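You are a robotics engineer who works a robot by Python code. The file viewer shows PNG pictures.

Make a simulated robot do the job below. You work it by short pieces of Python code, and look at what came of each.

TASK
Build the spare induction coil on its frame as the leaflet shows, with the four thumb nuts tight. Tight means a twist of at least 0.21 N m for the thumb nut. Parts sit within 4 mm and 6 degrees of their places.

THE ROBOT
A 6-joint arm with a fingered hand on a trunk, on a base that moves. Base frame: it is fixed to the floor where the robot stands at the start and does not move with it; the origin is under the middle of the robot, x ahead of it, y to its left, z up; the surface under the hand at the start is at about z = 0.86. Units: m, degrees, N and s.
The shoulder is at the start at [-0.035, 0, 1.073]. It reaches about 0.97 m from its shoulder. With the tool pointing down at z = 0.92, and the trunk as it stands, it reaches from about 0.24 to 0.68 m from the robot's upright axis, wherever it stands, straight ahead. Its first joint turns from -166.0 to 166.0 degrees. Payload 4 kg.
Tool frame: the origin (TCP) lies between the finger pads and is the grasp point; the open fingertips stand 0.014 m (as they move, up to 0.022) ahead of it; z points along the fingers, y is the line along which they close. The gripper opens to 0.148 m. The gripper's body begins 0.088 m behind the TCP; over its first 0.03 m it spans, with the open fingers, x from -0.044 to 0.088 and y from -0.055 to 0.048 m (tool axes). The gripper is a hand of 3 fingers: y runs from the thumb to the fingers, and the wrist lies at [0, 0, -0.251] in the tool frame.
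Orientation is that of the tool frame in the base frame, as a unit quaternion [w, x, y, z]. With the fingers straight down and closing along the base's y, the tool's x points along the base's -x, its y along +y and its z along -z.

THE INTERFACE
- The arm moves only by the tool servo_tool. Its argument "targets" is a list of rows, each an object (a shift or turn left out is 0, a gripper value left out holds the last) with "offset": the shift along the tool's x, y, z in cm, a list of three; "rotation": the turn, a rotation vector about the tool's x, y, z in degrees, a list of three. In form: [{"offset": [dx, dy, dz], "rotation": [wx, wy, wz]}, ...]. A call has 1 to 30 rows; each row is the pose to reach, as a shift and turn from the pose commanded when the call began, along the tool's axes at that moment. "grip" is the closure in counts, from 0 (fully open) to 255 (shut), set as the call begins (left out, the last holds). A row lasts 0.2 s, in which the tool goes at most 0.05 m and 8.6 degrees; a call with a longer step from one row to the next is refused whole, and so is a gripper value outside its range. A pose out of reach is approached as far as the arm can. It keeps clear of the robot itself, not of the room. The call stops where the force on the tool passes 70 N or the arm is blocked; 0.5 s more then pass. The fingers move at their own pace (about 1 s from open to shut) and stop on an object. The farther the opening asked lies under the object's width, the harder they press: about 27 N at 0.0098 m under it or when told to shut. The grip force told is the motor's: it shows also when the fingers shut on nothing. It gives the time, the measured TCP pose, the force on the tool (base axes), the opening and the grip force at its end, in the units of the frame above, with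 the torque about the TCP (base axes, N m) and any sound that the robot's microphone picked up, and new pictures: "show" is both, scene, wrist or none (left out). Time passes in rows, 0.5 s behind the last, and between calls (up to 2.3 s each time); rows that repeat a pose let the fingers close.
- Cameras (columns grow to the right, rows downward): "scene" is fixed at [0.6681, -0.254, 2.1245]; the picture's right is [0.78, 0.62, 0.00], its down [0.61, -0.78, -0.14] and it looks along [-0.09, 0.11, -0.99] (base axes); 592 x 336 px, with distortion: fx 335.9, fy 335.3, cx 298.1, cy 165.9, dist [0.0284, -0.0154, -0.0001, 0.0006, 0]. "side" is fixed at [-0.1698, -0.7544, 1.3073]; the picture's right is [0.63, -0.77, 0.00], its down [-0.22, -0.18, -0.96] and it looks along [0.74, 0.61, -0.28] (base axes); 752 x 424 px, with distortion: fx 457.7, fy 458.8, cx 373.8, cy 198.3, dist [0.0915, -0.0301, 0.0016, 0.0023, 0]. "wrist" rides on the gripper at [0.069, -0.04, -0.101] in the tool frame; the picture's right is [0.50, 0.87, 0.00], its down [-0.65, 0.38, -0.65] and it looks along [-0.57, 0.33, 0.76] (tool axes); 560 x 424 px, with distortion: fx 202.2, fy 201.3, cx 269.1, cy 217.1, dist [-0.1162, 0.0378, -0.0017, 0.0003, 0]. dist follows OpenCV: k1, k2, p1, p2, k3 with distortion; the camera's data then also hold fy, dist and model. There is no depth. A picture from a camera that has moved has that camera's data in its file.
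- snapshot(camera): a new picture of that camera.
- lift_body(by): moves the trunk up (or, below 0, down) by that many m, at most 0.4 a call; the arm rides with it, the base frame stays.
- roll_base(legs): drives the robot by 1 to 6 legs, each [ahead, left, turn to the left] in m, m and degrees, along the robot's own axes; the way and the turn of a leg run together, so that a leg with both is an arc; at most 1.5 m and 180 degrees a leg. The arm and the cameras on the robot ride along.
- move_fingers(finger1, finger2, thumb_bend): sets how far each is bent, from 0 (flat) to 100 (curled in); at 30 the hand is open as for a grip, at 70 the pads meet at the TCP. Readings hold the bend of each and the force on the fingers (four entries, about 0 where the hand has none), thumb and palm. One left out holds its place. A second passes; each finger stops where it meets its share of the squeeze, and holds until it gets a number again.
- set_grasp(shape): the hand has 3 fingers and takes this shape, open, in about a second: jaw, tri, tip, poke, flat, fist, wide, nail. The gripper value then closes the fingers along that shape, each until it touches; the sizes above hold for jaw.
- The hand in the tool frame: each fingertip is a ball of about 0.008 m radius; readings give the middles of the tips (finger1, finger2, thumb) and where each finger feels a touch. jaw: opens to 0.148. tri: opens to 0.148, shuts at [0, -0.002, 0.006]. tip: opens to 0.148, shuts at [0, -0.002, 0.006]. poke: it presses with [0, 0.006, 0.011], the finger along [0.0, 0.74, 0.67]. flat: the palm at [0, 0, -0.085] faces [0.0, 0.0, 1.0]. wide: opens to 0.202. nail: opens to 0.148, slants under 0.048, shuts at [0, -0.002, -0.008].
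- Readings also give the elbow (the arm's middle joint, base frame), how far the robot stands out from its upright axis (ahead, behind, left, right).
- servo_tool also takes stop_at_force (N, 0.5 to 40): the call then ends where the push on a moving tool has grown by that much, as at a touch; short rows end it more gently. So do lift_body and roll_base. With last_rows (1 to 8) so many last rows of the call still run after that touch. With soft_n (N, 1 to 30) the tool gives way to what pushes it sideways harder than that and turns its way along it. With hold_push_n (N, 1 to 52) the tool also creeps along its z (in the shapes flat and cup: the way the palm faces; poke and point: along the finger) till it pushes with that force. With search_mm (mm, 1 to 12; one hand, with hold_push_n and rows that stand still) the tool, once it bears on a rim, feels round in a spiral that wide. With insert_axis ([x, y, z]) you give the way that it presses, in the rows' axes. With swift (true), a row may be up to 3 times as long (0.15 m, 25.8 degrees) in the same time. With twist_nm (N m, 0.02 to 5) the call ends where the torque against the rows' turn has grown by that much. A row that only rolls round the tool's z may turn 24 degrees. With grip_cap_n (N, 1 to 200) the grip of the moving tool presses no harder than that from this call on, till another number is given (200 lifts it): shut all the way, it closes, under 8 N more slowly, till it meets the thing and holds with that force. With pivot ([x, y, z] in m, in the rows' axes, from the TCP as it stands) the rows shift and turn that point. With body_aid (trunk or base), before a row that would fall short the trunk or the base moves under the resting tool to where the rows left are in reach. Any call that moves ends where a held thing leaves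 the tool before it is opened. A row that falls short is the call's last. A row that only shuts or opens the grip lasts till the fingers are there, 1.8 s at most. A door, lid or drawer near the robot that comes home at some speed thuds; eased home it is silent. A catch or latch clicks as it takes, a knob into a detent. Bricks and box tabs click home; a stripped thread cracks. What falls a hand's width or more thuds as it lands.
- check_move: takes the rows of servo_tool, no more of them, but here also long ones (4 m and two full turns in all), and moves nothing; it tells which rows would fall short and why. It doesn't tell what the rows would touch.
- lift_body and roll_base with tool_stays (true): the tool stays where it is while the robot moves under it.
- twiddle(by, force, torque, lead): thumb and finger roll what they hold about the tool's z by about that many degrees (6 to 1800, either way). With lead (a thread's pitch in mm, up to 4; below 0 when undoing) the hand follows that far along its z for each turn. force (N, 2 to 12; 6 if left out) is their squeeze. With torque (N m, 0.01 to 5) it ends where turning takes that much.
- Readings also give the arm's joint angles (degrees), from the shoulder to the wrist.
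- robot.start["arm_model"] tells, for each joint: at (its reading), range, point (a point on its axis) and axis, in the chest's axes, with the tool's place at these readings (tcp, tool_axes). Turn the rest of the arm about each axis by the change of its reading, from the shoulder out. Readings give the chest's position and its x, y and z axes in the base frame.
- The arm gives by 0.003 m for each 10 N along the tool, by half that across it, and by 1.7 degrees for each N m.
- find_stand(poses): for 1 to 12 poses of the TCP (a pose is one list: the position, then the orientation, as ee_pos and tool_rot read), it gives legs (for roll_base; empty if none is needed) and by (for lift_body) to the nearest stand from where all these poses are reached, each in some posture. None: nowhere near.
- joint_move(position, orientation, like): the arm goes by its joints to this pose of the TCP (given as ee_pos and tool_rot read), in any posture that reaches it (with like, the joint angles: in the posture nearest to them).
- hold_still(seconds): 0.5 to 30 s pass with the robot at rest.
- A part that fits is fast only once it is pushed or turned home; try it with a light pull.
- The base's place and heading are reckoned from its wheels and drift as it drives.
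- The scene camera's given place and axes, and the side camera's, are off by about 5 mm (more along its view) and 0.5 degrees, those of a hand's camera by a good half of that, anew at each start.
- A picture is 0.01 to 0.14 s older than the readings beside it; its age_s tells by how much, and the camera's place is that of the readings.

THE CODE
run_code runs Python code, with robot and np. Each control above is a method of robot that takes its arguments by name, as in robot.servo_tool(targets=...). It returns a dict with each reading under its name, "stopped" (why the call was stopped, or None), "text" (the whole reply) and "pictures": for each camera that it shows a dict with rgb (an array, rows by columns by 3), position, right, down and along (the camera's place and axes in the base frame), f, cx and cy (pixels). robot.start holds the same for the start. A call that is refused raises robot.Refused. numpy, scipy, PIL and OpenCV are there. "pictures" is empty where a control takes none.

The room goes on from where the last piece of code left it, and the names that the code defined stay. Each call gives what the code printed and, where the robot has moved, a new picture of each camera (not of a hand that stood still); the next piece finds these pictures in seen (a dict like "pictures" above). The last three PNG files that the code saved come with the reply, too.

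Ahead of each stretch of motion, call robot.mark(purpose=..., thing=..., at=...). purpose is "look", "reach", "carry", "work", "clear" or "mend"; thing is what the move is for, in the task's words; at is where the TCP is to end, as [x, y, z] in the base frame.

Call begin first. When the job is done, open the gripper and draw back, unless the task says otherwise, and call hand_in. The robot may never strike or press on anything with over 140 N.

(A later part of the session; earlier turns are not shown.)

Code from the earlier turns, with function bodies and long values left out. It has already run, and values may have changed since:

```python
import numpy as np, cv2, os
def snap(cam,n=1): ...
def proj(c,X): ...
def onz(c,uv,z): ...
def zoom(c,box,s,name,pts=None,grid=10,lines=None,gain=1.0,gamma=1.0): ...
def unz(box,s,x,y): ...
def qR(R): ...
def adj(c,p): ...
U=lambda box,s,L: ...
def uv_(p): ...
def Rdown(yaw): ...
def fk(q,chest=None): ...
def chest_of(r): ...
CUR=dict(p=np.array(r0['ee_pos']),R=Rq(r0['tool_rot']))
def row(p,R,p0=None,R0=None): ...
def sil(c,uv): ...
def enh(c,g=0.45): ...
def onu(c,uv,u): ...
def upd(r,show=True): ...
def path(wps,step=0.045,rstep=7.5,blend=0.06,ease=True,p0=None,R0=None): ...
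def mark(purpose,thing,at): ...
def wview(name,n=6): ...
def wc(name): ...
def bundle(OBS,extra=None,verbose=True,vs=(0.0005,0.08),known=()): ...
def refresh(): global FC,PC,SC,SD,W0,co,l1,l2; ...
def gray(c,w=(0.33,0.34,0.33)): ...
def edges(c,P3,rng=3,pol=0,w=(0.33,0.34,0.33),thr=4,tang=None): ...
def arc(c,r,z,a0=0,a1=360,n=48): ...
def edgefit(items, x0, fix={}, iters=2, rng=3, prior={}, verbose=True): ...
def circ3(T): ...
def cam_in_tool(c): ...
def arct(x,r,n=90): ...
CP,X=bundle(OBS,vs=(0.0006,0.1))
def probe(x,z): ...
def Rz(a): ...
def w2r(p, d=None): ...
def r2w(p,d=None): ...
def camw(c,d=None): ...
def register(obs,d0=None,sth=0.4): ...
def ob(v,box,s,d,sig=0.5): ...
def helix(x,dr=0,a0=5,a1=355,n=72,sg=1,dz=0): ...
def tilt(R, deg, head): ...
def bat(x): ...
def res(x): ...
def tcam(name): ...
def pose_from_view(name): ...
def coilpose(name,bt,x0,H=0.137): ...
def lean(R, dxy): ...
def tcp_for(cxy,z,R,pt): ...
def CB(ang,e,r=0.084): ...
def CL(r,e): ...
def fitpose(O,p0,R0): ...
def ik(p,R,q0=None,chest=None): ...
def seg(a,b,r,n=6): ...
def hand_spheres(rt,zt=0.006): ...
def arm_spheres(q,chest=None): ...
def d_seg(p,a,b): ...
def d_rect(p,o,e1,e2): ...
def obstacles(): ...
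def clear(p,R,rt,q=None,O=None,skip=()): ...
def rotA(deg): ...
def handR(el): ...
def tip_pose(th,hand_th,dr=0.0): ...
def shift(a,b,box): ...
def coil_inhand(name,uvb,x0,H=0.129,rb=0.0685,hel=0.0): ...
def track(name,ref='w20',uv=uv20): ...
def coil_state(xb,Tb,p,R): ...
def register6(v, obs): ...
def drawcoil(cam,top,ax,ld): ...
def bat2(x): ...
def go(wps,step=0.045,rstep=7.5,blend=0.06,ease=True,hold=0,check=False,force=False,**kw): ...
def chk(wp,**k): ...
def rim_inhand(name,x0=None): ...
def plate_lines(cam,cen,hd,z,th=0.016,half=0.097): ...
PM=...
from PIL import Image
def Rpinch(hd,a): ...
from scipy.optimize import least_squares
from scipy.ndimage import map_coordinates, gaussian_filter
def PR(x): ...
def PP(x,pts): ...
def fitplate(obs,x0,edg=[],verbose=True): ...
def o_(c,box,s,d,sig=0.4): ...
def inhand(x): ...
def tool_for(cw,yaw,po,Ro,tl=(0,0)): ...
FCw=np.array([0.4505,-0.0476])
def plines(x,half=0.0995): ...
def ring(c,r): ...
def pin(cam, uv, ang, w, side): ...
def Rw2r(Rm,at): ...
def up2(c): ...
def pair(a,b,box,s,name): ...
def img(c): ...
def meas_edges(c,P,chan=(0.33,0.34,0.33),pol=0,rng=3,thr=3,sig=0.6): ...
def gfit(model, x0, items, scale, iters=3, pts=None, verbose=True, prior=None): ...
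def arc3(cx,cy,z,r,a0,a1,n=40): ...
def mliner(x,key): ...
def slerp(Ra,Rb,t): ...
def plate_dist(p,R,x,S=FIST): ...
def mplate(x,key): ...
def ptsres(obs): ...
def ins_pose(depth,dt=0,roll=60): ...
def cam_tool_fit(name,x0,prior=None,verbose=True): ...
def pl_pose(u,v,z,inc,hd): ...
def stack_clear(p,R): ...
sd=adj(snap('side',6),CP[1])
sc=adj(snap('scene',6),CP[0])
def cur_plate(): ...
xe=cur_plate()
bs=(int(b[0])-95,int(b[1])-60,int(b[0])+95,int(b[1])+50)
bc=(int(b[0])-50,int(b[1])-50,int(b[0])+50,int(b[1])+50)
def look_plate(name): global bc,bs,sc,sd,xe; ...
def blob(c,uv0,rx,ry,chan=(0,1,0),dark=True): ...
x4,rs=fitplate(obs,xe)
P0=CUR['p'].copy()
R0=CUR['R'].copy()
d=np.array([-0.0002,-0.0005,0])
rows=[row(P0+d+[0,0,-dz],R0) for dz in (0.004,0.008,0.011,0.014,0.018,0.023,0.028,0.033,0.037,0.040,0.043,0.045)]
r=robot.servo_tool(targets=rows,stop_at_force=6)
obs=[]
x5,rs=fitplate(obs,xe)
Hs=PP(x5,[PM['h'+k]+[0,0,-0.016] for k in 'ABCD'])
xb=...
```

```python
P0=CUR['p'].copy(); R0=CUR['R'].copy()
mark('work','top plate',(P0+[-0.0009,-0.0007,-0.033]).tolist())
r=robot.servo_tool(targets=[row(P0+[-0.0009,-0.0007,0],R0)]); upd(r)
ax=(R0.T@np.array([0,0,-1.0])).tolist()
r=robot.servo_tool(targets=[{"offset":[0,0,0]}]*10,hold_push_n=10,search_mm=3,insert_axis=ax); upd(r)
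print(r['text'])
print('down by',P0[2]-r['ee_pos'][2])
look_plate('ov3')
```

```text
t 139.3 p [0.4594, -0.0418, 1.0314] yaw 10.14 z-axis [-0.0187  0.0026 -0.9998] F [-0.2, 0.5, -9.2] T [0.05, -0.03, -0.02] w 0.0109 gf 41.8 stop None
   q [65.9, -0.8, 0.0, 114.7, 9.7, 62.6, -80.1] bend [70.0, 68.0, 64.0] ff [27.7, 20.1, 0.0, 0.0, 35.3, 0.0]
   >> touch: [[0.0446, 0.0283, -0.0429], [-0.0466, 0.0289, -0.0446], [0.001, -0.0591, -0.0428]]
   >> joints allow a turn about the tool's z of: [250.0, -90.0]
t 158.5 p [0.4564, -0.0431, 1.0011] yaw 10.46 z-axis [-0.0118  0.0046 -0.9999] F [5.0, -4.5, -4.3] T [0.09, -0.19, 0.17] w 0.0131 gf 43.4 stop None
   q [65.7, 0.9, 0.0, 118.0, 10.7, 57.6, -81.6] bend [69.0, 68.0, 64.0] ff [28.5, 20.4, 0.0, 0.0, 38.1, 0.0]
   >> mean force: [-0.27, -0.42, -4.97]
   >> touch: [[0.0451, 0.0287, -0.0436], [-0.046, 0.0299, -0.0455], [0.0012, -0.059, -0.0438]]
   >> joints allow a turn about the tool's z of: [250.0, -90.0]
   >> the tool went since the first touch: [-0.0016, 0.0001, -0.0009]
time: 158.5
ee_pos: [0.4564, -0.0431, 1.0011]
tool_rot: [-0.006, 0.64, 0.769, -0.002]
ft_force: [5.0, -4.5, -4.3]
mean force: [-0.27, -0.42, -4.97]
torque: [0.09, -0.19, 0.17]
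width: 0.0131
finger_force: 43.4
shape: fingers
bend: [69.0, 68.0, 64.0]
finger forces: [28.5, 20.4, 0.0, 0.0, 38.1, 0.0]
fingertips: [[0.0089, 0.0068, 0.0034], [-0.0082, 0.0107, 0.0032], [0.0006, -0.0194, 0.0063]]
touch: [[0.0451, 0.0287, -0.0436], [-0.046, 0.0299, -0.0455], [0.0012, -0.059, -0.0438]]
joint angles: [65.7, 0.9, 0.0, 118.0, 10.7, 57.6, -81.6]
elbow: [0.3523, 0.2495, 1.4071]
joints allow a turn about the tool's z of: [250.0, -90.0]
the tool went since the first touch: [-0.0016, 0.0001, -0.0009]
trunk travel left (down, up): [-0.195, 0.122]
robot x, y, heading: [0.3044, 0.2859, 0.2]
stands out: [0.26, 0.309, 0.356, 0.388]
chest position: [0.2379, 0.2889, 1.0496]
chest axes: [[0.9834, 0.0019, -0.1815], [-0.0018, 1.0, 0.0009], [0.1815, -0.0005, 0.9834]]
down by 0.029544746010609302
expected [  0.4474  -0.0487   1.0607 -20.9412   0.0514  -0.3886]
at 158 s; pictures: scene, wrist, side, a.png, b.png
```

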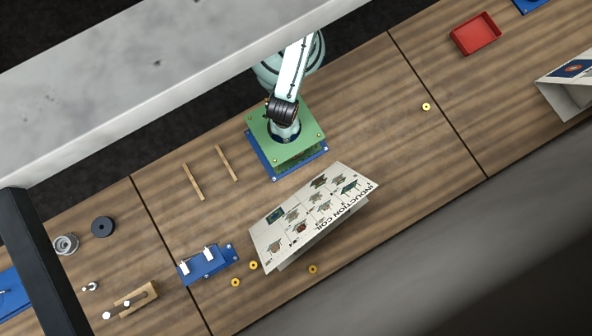

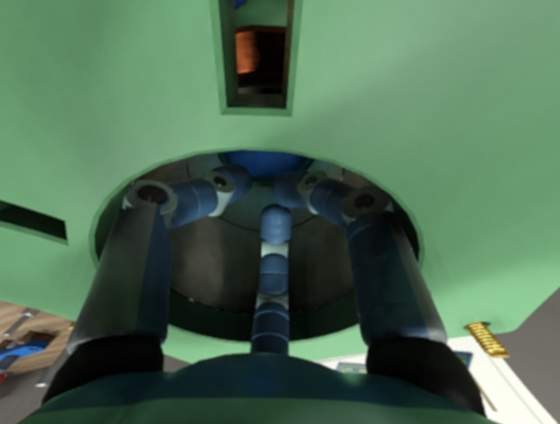

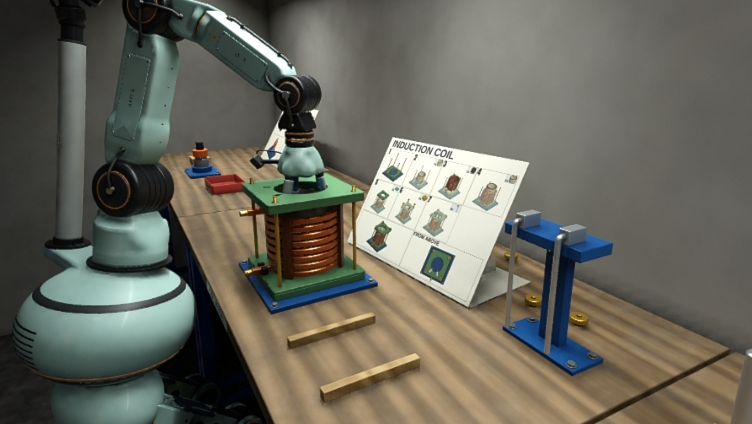

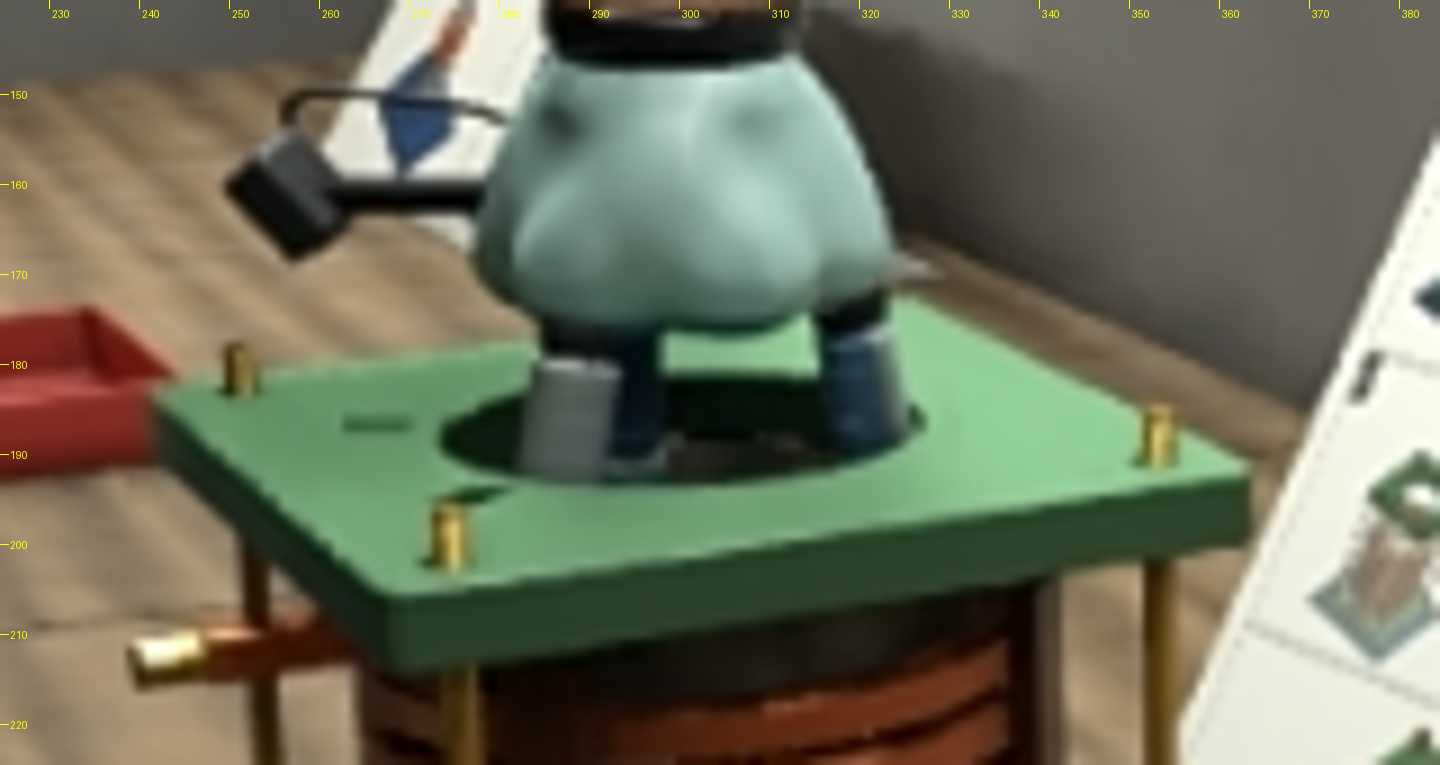

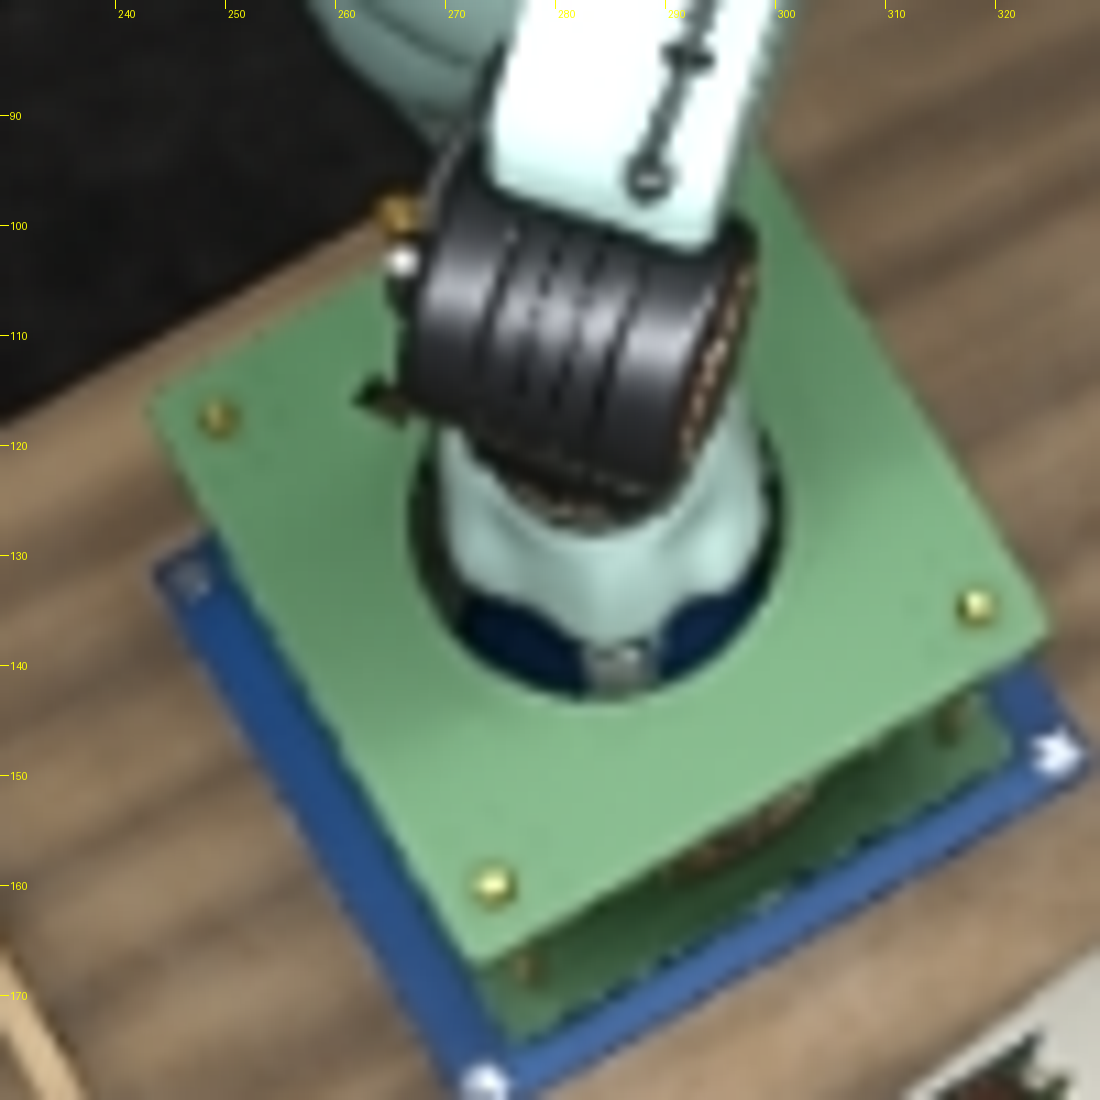

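```python
mark('clear','top plate',(CUR['p']+[0,0,0.10]).tolist())
r=robot.set_grasp(shape='fist'); upd(r)
look_plate('rel1')
c=wc('rel1'); zoom(c,(60,100,480,380),3,'c.png',grid=20,gamma=0.45)
zoom(sd,(225,165,385,320),7,'a.png',grid=10,gamma=0.7)
```

```text
t 159.4 p [0.4547, -0.0395, 0.9997] yaw 10.14 z-axis [-0.0156  0.     -0.9999] F [0.0, 0.0, 1.2] T [-0.03, 0.04, 0.01] w 0.0 gf 0.0 stop None
   q [65.4, 0.9, 0.0, 118.4, 10.1, 57.3, -80.7] bend [100.0, 100.0, 75.0] ff [0.1, 0.0, 0.0, 0.0, 0.0, 0.1]
expected [  0.4465  -0.0467   1.0594 -21.3951  -0.0939   0.1241]
at 159 s; pictures: scene, wrist, side, b.png, c.png, a.png
```

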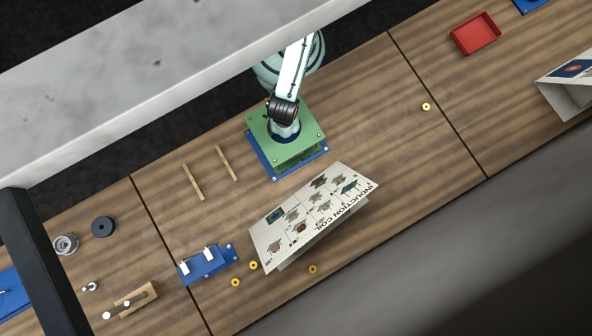

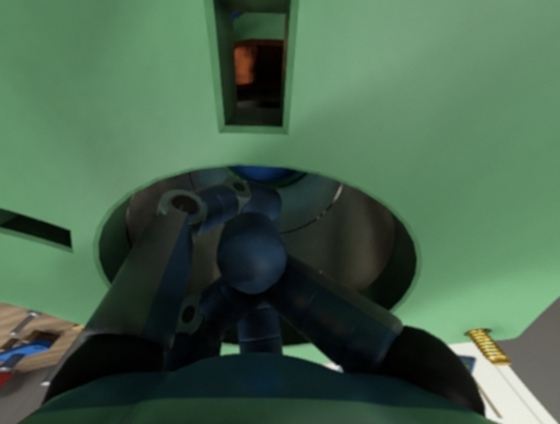

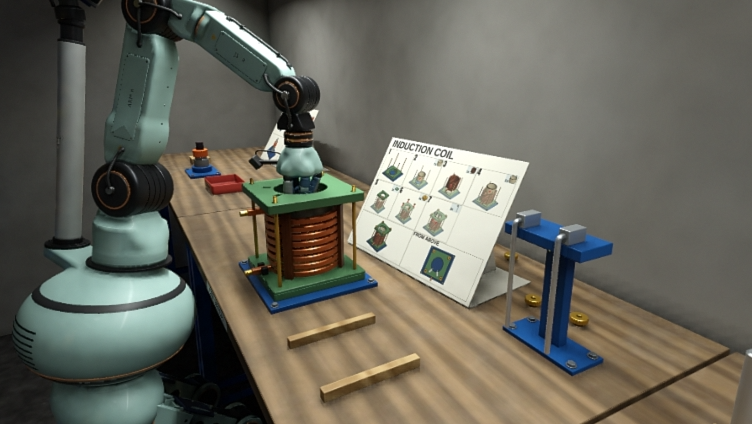

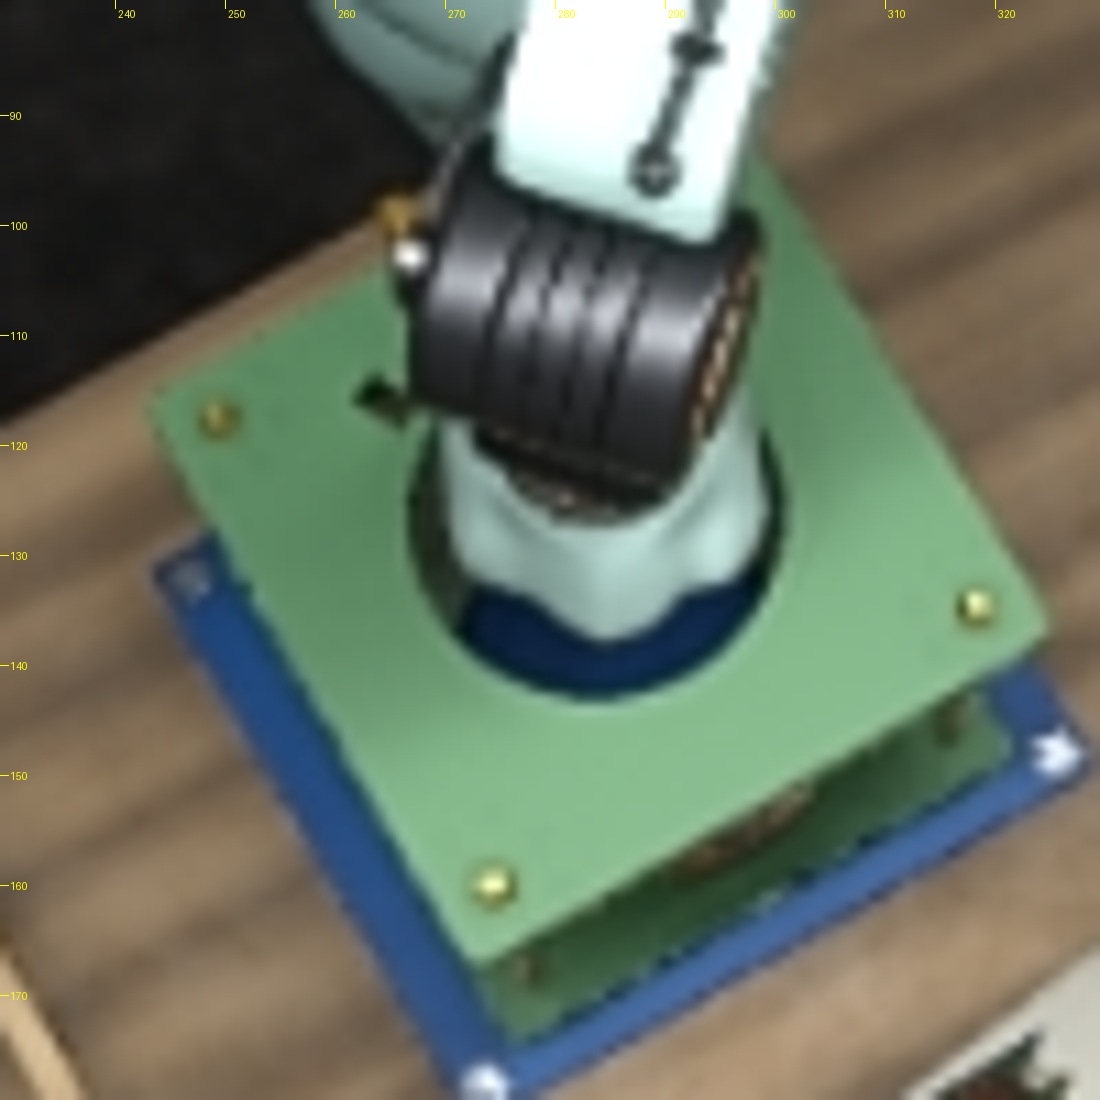

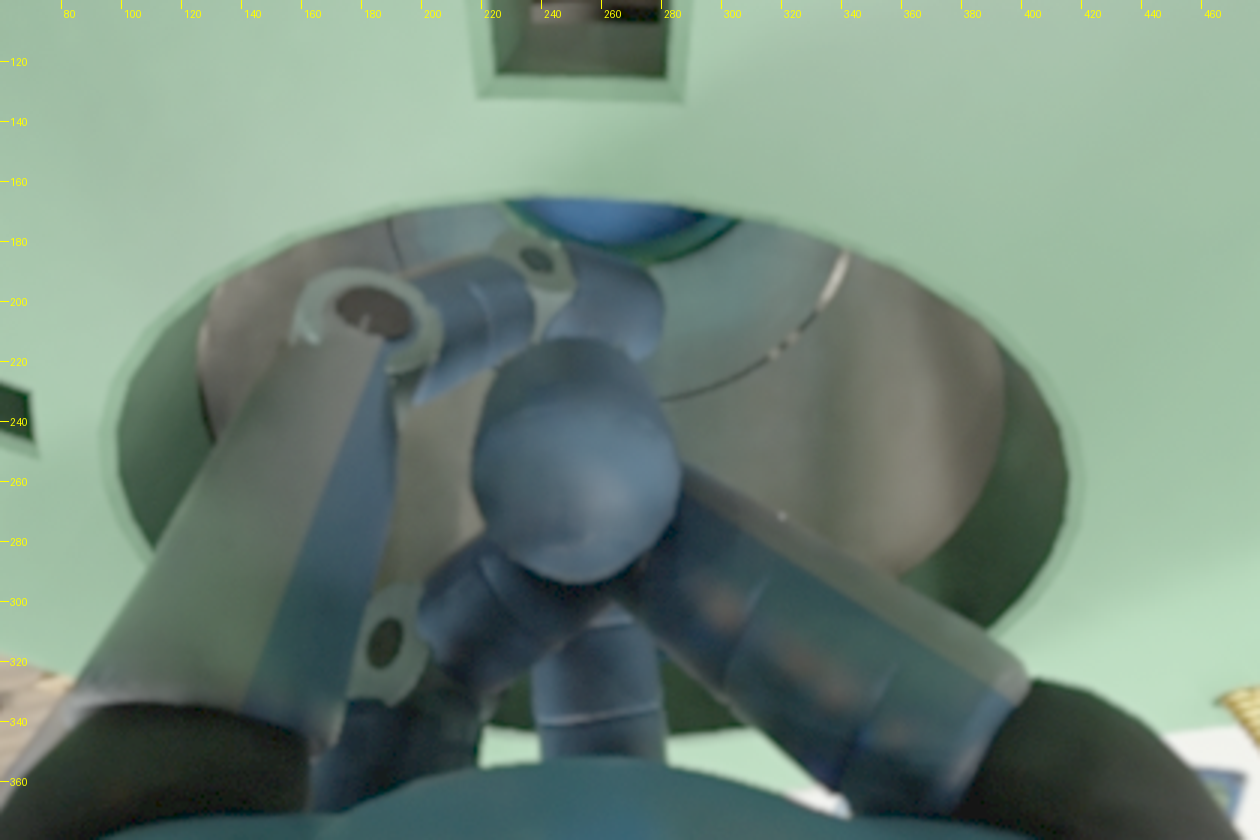

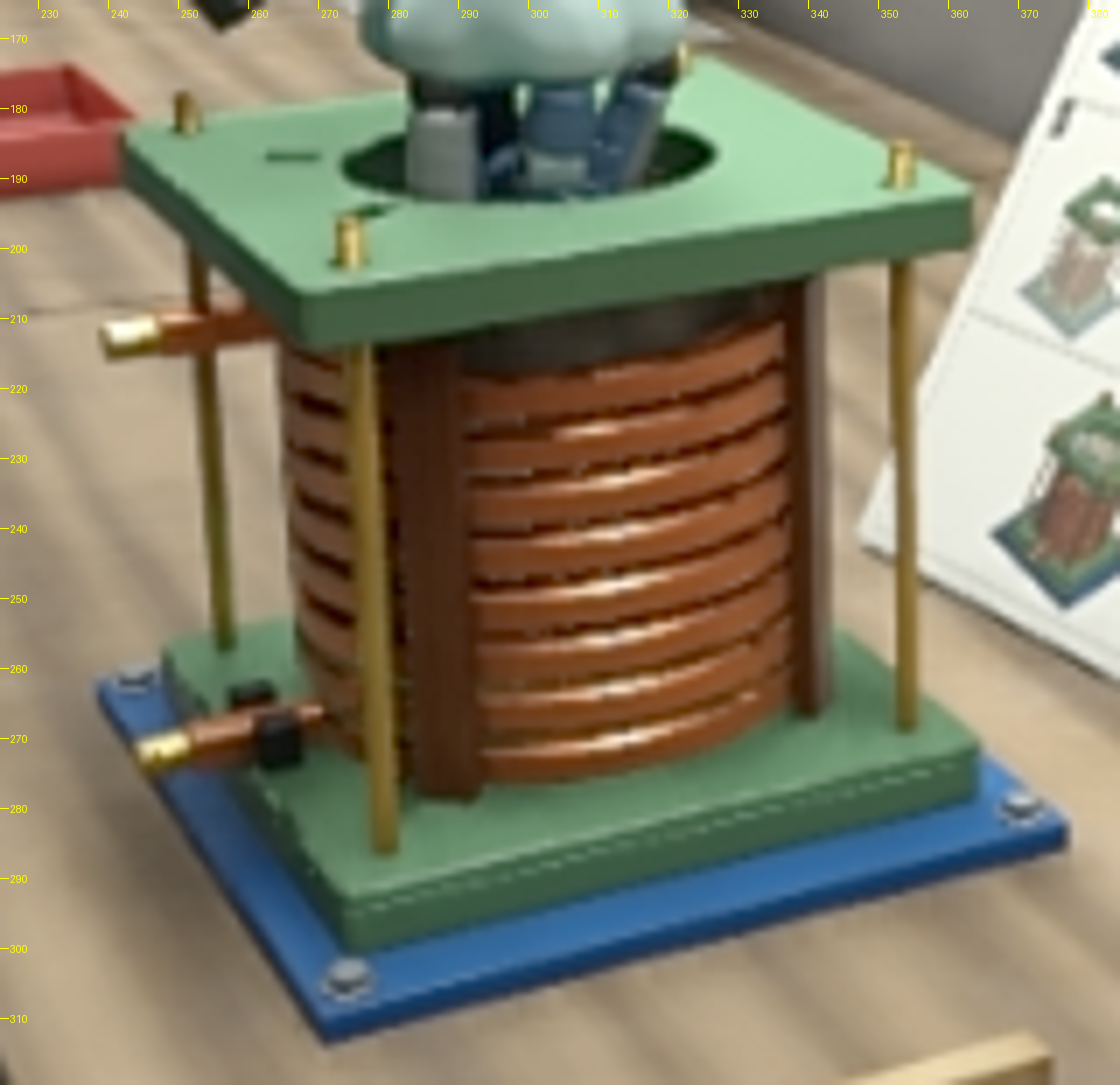

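```python
obs=[]
bs2=(225,165,385,320)
for k,v in dict(hA=(351,266),hB=(188,130),hD=(901,186)).items(): obs.append((sd,PM[k],np.array(unz(bs2,7,*v)),0.5))
for k,v in dict(hA=(218,419),hC=(975,607),hD=(493,887)).items(): obs.append((sc,PM[k],np.array(unz(bc,11,*v)),0.5))
def mplate2(x,key):
    H=x[6]
    if key[0]=='bore':
        a=np.radians(np.linspace(key[1],key[2],40)); P=np.column_stack([x[7]*np.cos(a),x[7]*np.sin(a),0*a+(key[3] if len(key)>3 else 0)])
    else:
        s=np.linspace(key[1],key[2],25); z=0*s+(key[3] if len(key)>3 else 0)
        P={'F':np.column_stack([-H+0*s,s,z]),'K':np.column_stack([H+0*s,s,z]),'L':np.column_stack([s,H+0*s,z]),'R':np.column_stack([s,-H+0*s,z])}[key[0]]
    return PP(x[:6],P)
G=dict(chan=(0,1,0),rng=1.2)
it=[(sc,('R',-0.085,0.085),G,0.4),(sc,('K',-0.085,0.085),G,0.4),(sc,('L',-0.03,0.085),G,0.4),(sc,('F',-0.085,-0.03),G,0.4),(sc,('bore',-120,40),G,0.4),(sd,('R',-0.085,0.085),G,0.4),(sd,('F',-0.085,0.085),G,0.4),(sd,('R',-0.085,0.085,-0.016),G,0.4),(sd,('F',-0.085,0.085,-0.016),G,0.4)]
xt,M=gfit(mplate2,[*FCw,1.059,-21.5,0,0,0.0985,0.056],it,[.001,.001,.001,.3,.3,.3,.001,.001],pts=lambda x: ptsres(obs)(x[:6]))
print(xt[:2]-FCw)
zoom(sd,bs2,7,'a.png',grid=10,gamma=0.7,lines=[proj(sd,l) for l in plines(xt[:6],xt[6])]+[proj(sd,arc3(*FCw,0.8888,r_,170,320)) for r_ in (0.081,0.089)])
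```

```text
x [  0.4495  -0.0474   1.0611 -21.362    0.2225  -0.0581   0.1002   0.0557] n [25, 25, 25, 2, 40, 25, 25, 24, 20] med|r| 0.24 sd [0.0002 0.0002 0.0003 0.1381 0.1362 0.1521 0.0001 0.0003]
[-0.001   0.0002]
at 159 s; pictures: a.png
```

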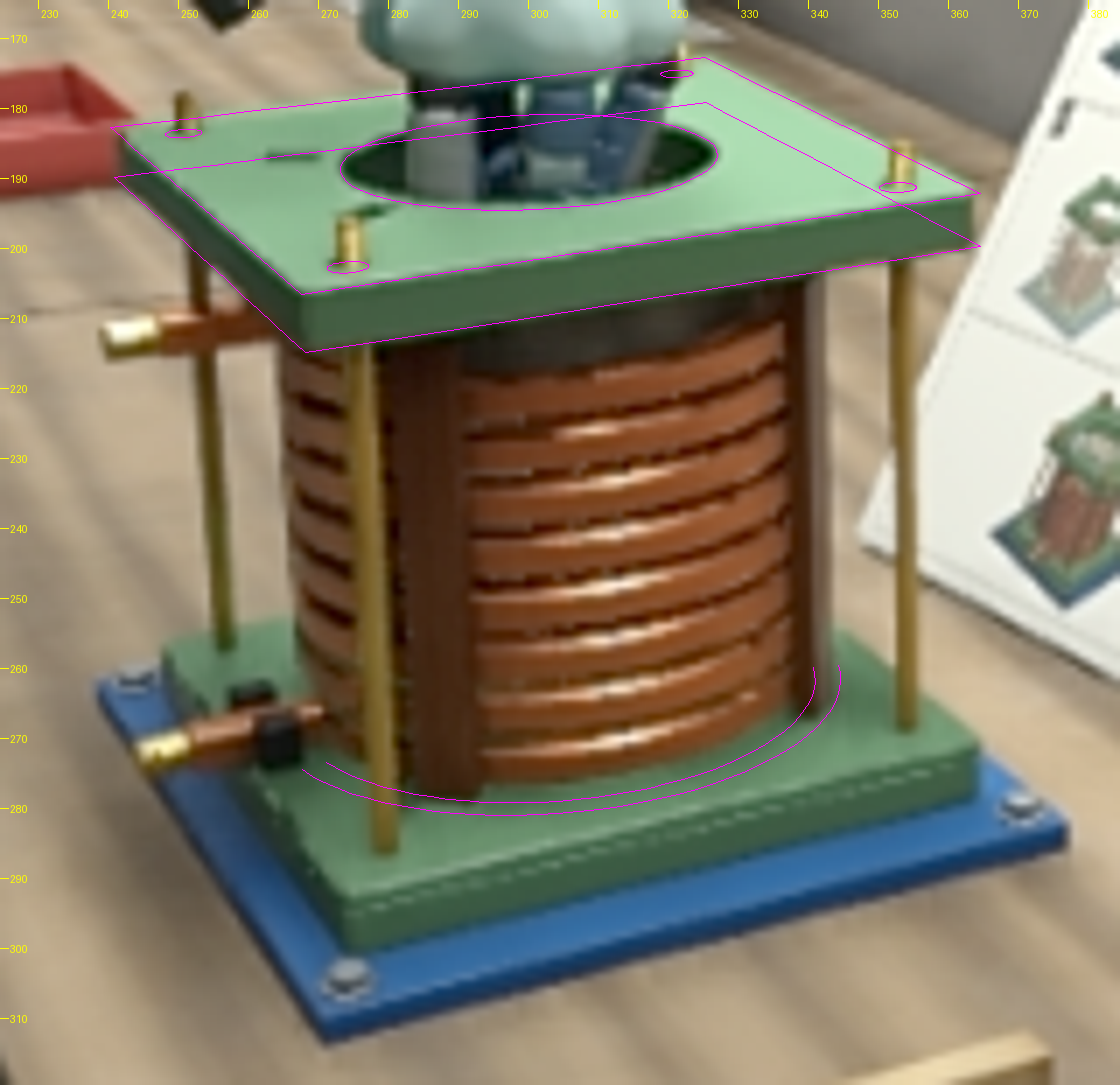

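```python
P0=CUR['p'].copy()
mark('clear','top plate',(P0+[0,0,0.095]).tolist())
r=go([(P0+[0,0,0.095],Rdown(10))],step=0.035,hold=1)
wview('top1',8)
c=camw(wc('top1')); zoom(c,(120,40,420,260),4,'c.png',grid=20,gamma=0.5)
```

```text
t 160.0 p [0.455, -0.0398, 0.9993] yaw 10.14 z-axis [-0.0156  0.     -0.9999] F [0.0, 0.2, 0.0] T [0.03, 0.01, -0.01] w 0.0 gf 0.0 stop stopped in row 1: the held thing left the tool; the commanded pose is now the measured one
   q [65.4, 0.9, 0.0, 118.4, 10.1, 57.2, -80.7] bend [100.0, 100.0, 73.0] ff [0.0, 0.0, 0.0, 0.1, 0.0, 0.0]
   >> joints allow a turn about the tool's z of: [250.0, -90.0]
   >> stopped in row 1: the held thing left the tool; the commanded pose is now the measured one
at 160 s; pictures: scene, wrist, side, c.png
```

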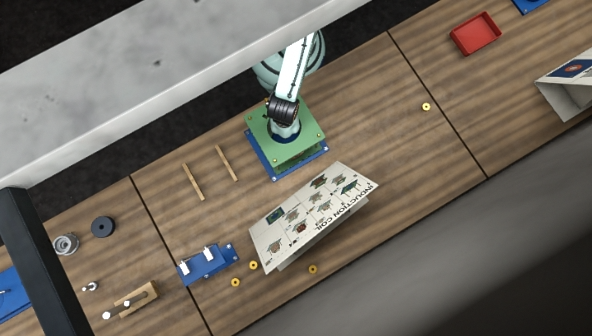

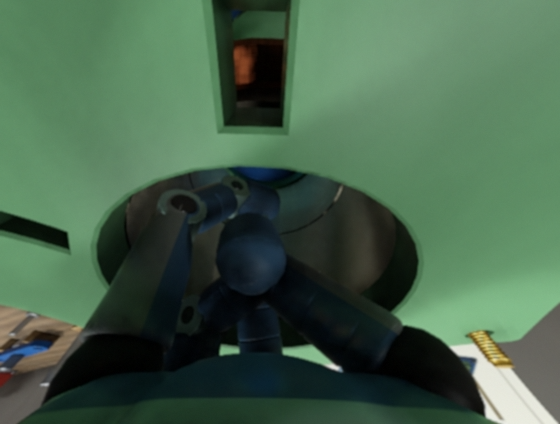

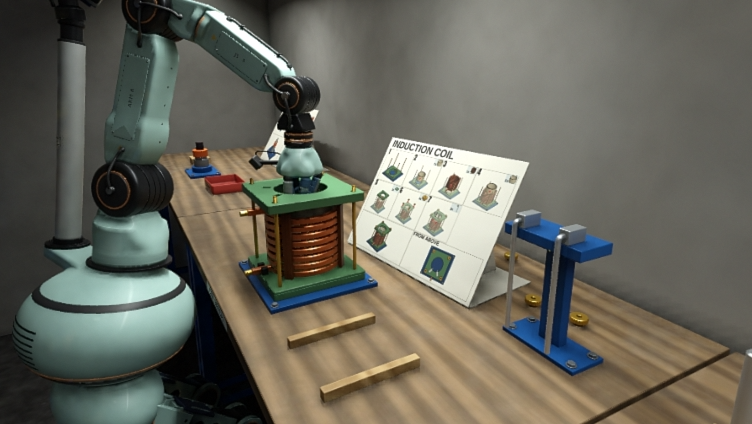

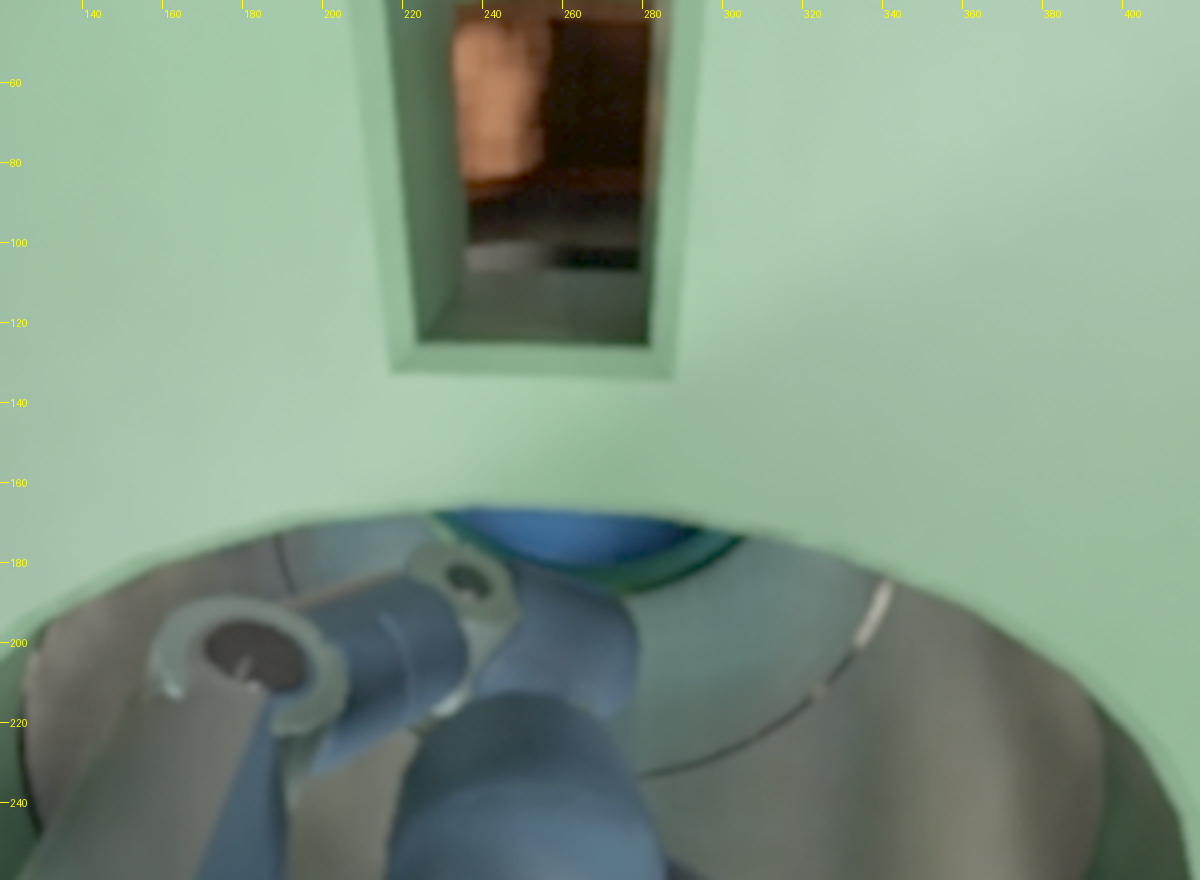

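```python
P0=CUR['p'].copy()
r=go([(P0+[0,0,0.095],Rdown(10))],step=0.035,hold=1)
wview('top1',8)
c=camw(wc('top1')); zoom(c,(120,0,420,240),4,'c.png',grid=20,gamma=0.5)
```

```text
t 162.5 p [0.4544, -0.0416, 1.0949] yaw 10.14 z-axis [-0.0054 -0.0033 -1.    ] F [-0.8, 0.3, -0.1] T [0.02, -0.01, -0.02] w 0.0 gf 0.1 stop None
   q [68.4, -4.3, 0.0, 108.0, 9.8, 72.5, -81.1] bend [100.0, 100.0, 73.0] ff [0.0, 0.1, 0.0, 0.0, 0.1, 0.0]
   >> joints allow a turn about the tool's z of: [250.0, -90.0]
at 162 s; pictures: scene, wrist, side, c.png
```

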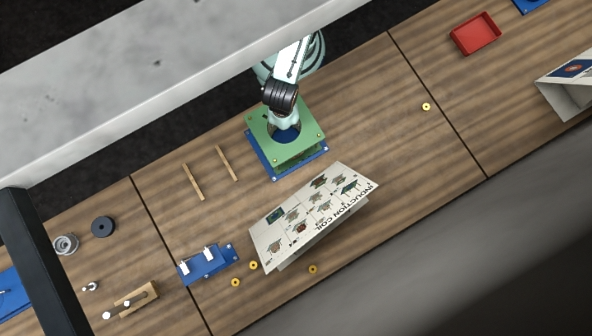

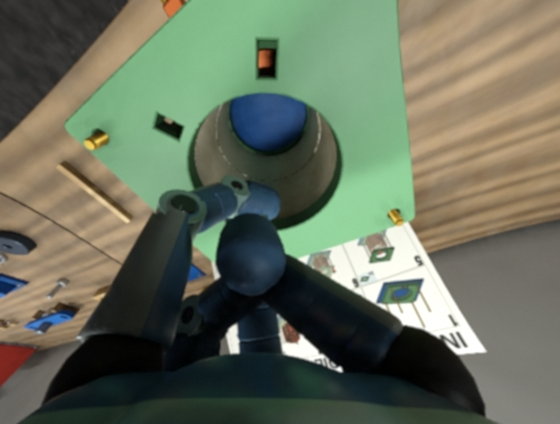

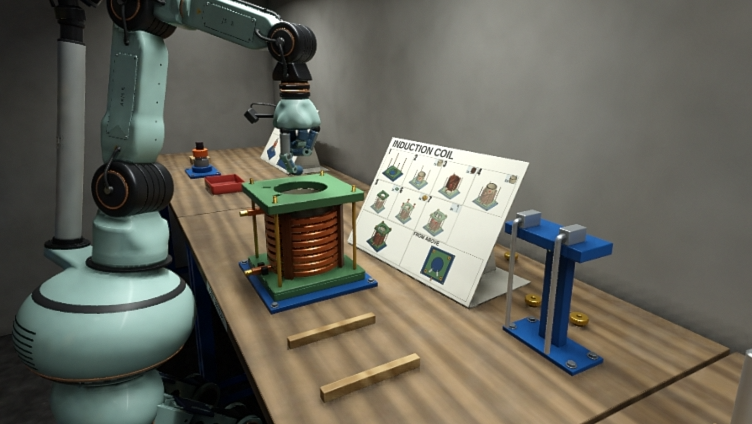

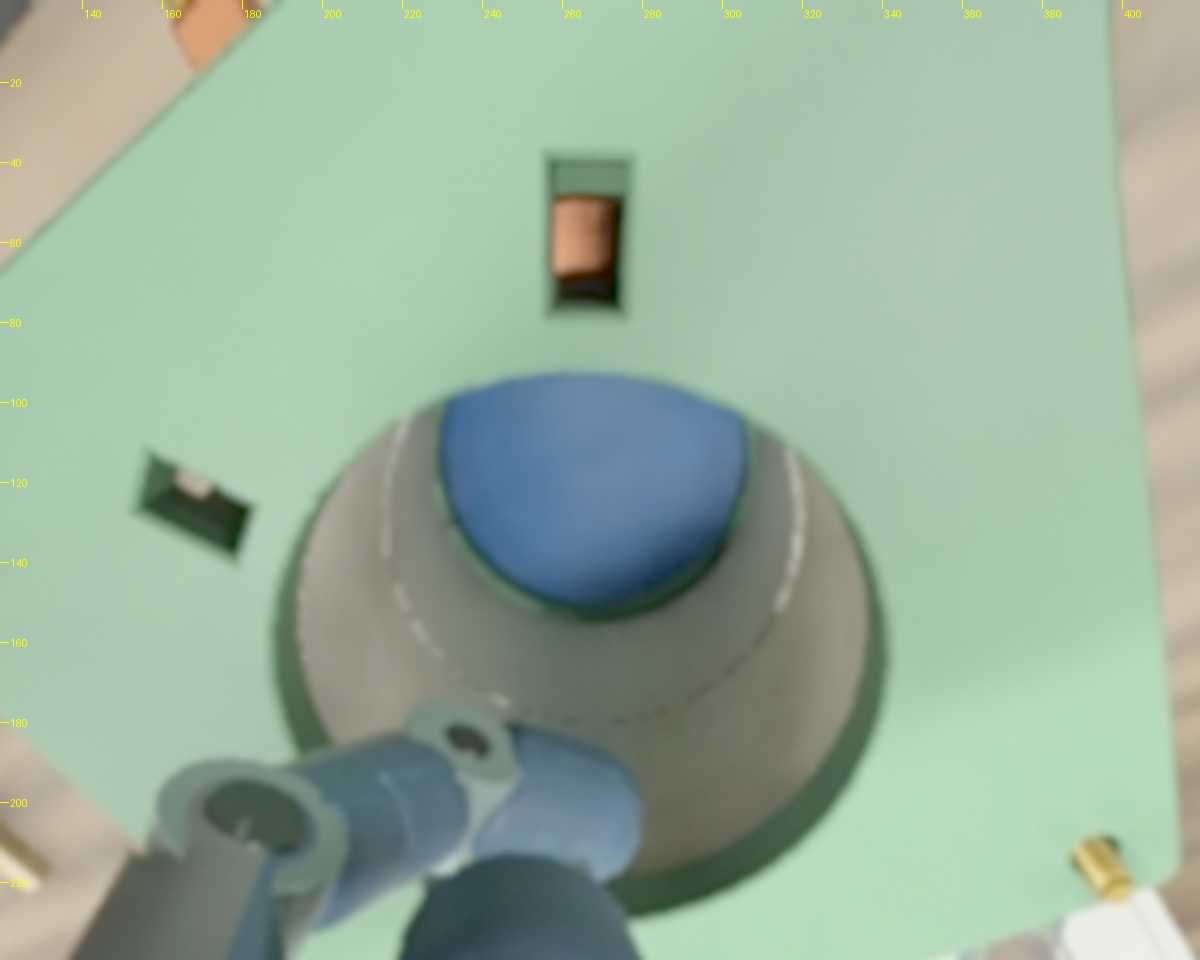

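```python
c=camw(wc('top1')); bx=(120,0,420,240)
# plate bore in this view
xb,M=gfit(lambda x,key: arc3(x[0],x[1],x[2],0.056,key[0],key[1]),[*FCw,1.061],[(c,(-10,230),dict(chan=(0,1,0),rng=4),0.5)],[.001]*3)
print('bore',xb[:2]-FCw)
seam=[(402,425),(386,490),(385,540),(402,598),(420,632),(503,701),(610,722),(692,697),(755,648),(783,597),(798,540),(799,490),(790,455)]
bot=[(441,410),(436,460),(446,520),(480,575),(540,610),(600,620),(660,605),(715,565),(745,505),(752,450)]
def cfit(pts,r,z0):
    def res(x):
        P=np.array([np.array(onz(c,np.array(unz(bx,4,*p)),x[2])).reshape(-1)[:2] for p in pts]); return np.linalg.norm(P-x[:2],axis=1)-r
    s=least_squares(res,[*FCw,z0]); print(np.round(s.x[:2]-FCw,4),round(s.x[2],4),np.abs(s.fun).max().round(4))
cfit(seam,0.0585,0.9655); cfit(bot,0.058,0.8888)
sd=adj(snap('side',10),CP[1]); sc=adj(snap('scene',10),CP[0])
zoom(sd,(235,235,375,315),10,'a.png',grid=5,gamma=0.6)
zoom(sc,(262,130,332,185),16,'b.png',grid=5,gamma=0.6)
```

```text
x [ 0.4496 -0.0474  1.0616] n [40] med|r| 0.38 sd [0.0001 0.0001 0.0002]
bore [-0.0009  0.0002]
[ 0.0011 -0.0008] 0.9632 0.0007
[ 0.0018 -0.0025] 0.8797 0.001
at 162 s; pictures: a.png, b.png
```

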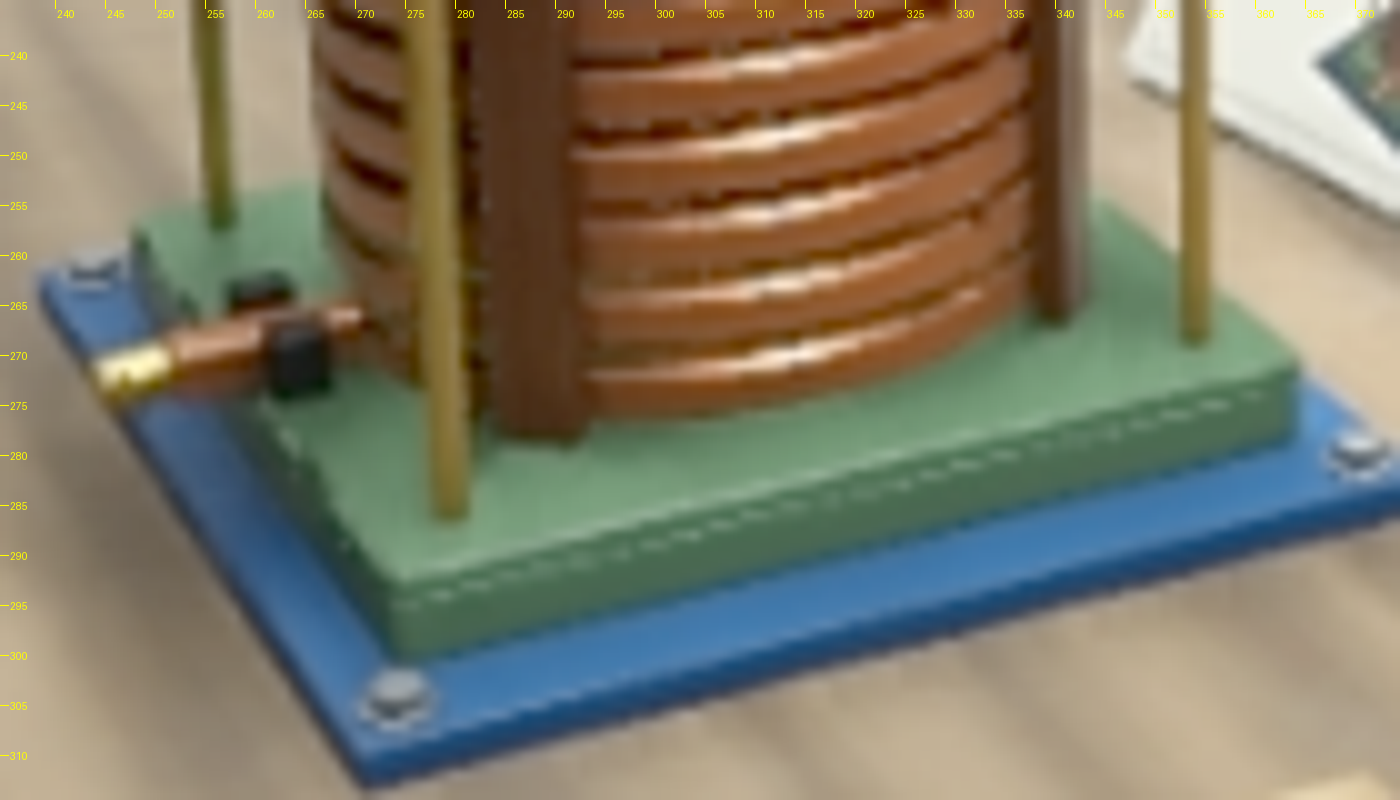

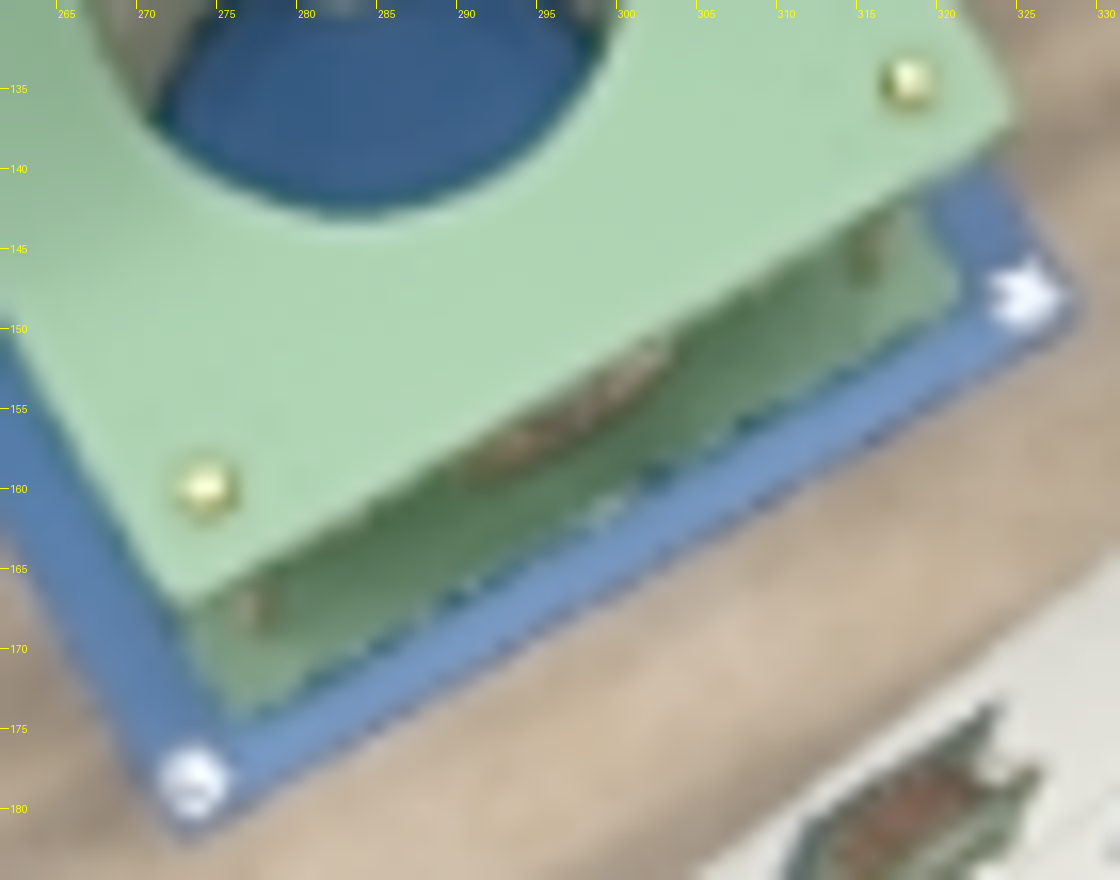

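```python
c=camw(wc('fist'))
boxes=[(196,0,236,40),(250,135,290,175),(370,102,410,142),(415,140,455,180)]
ims=[]
for b in boxes:
    zoom(c,b,10,'t.png',grid=5,gamma=0.8); ims.append(np.array(Image.open('t.png')))
Image.fromarray(np.hstack(ims)).save('a.png')
print(c['position'])
```

```text
[ 0.4014 -0.0716  1.21  ]
at 162 s; pictures: t.png, a.png
```

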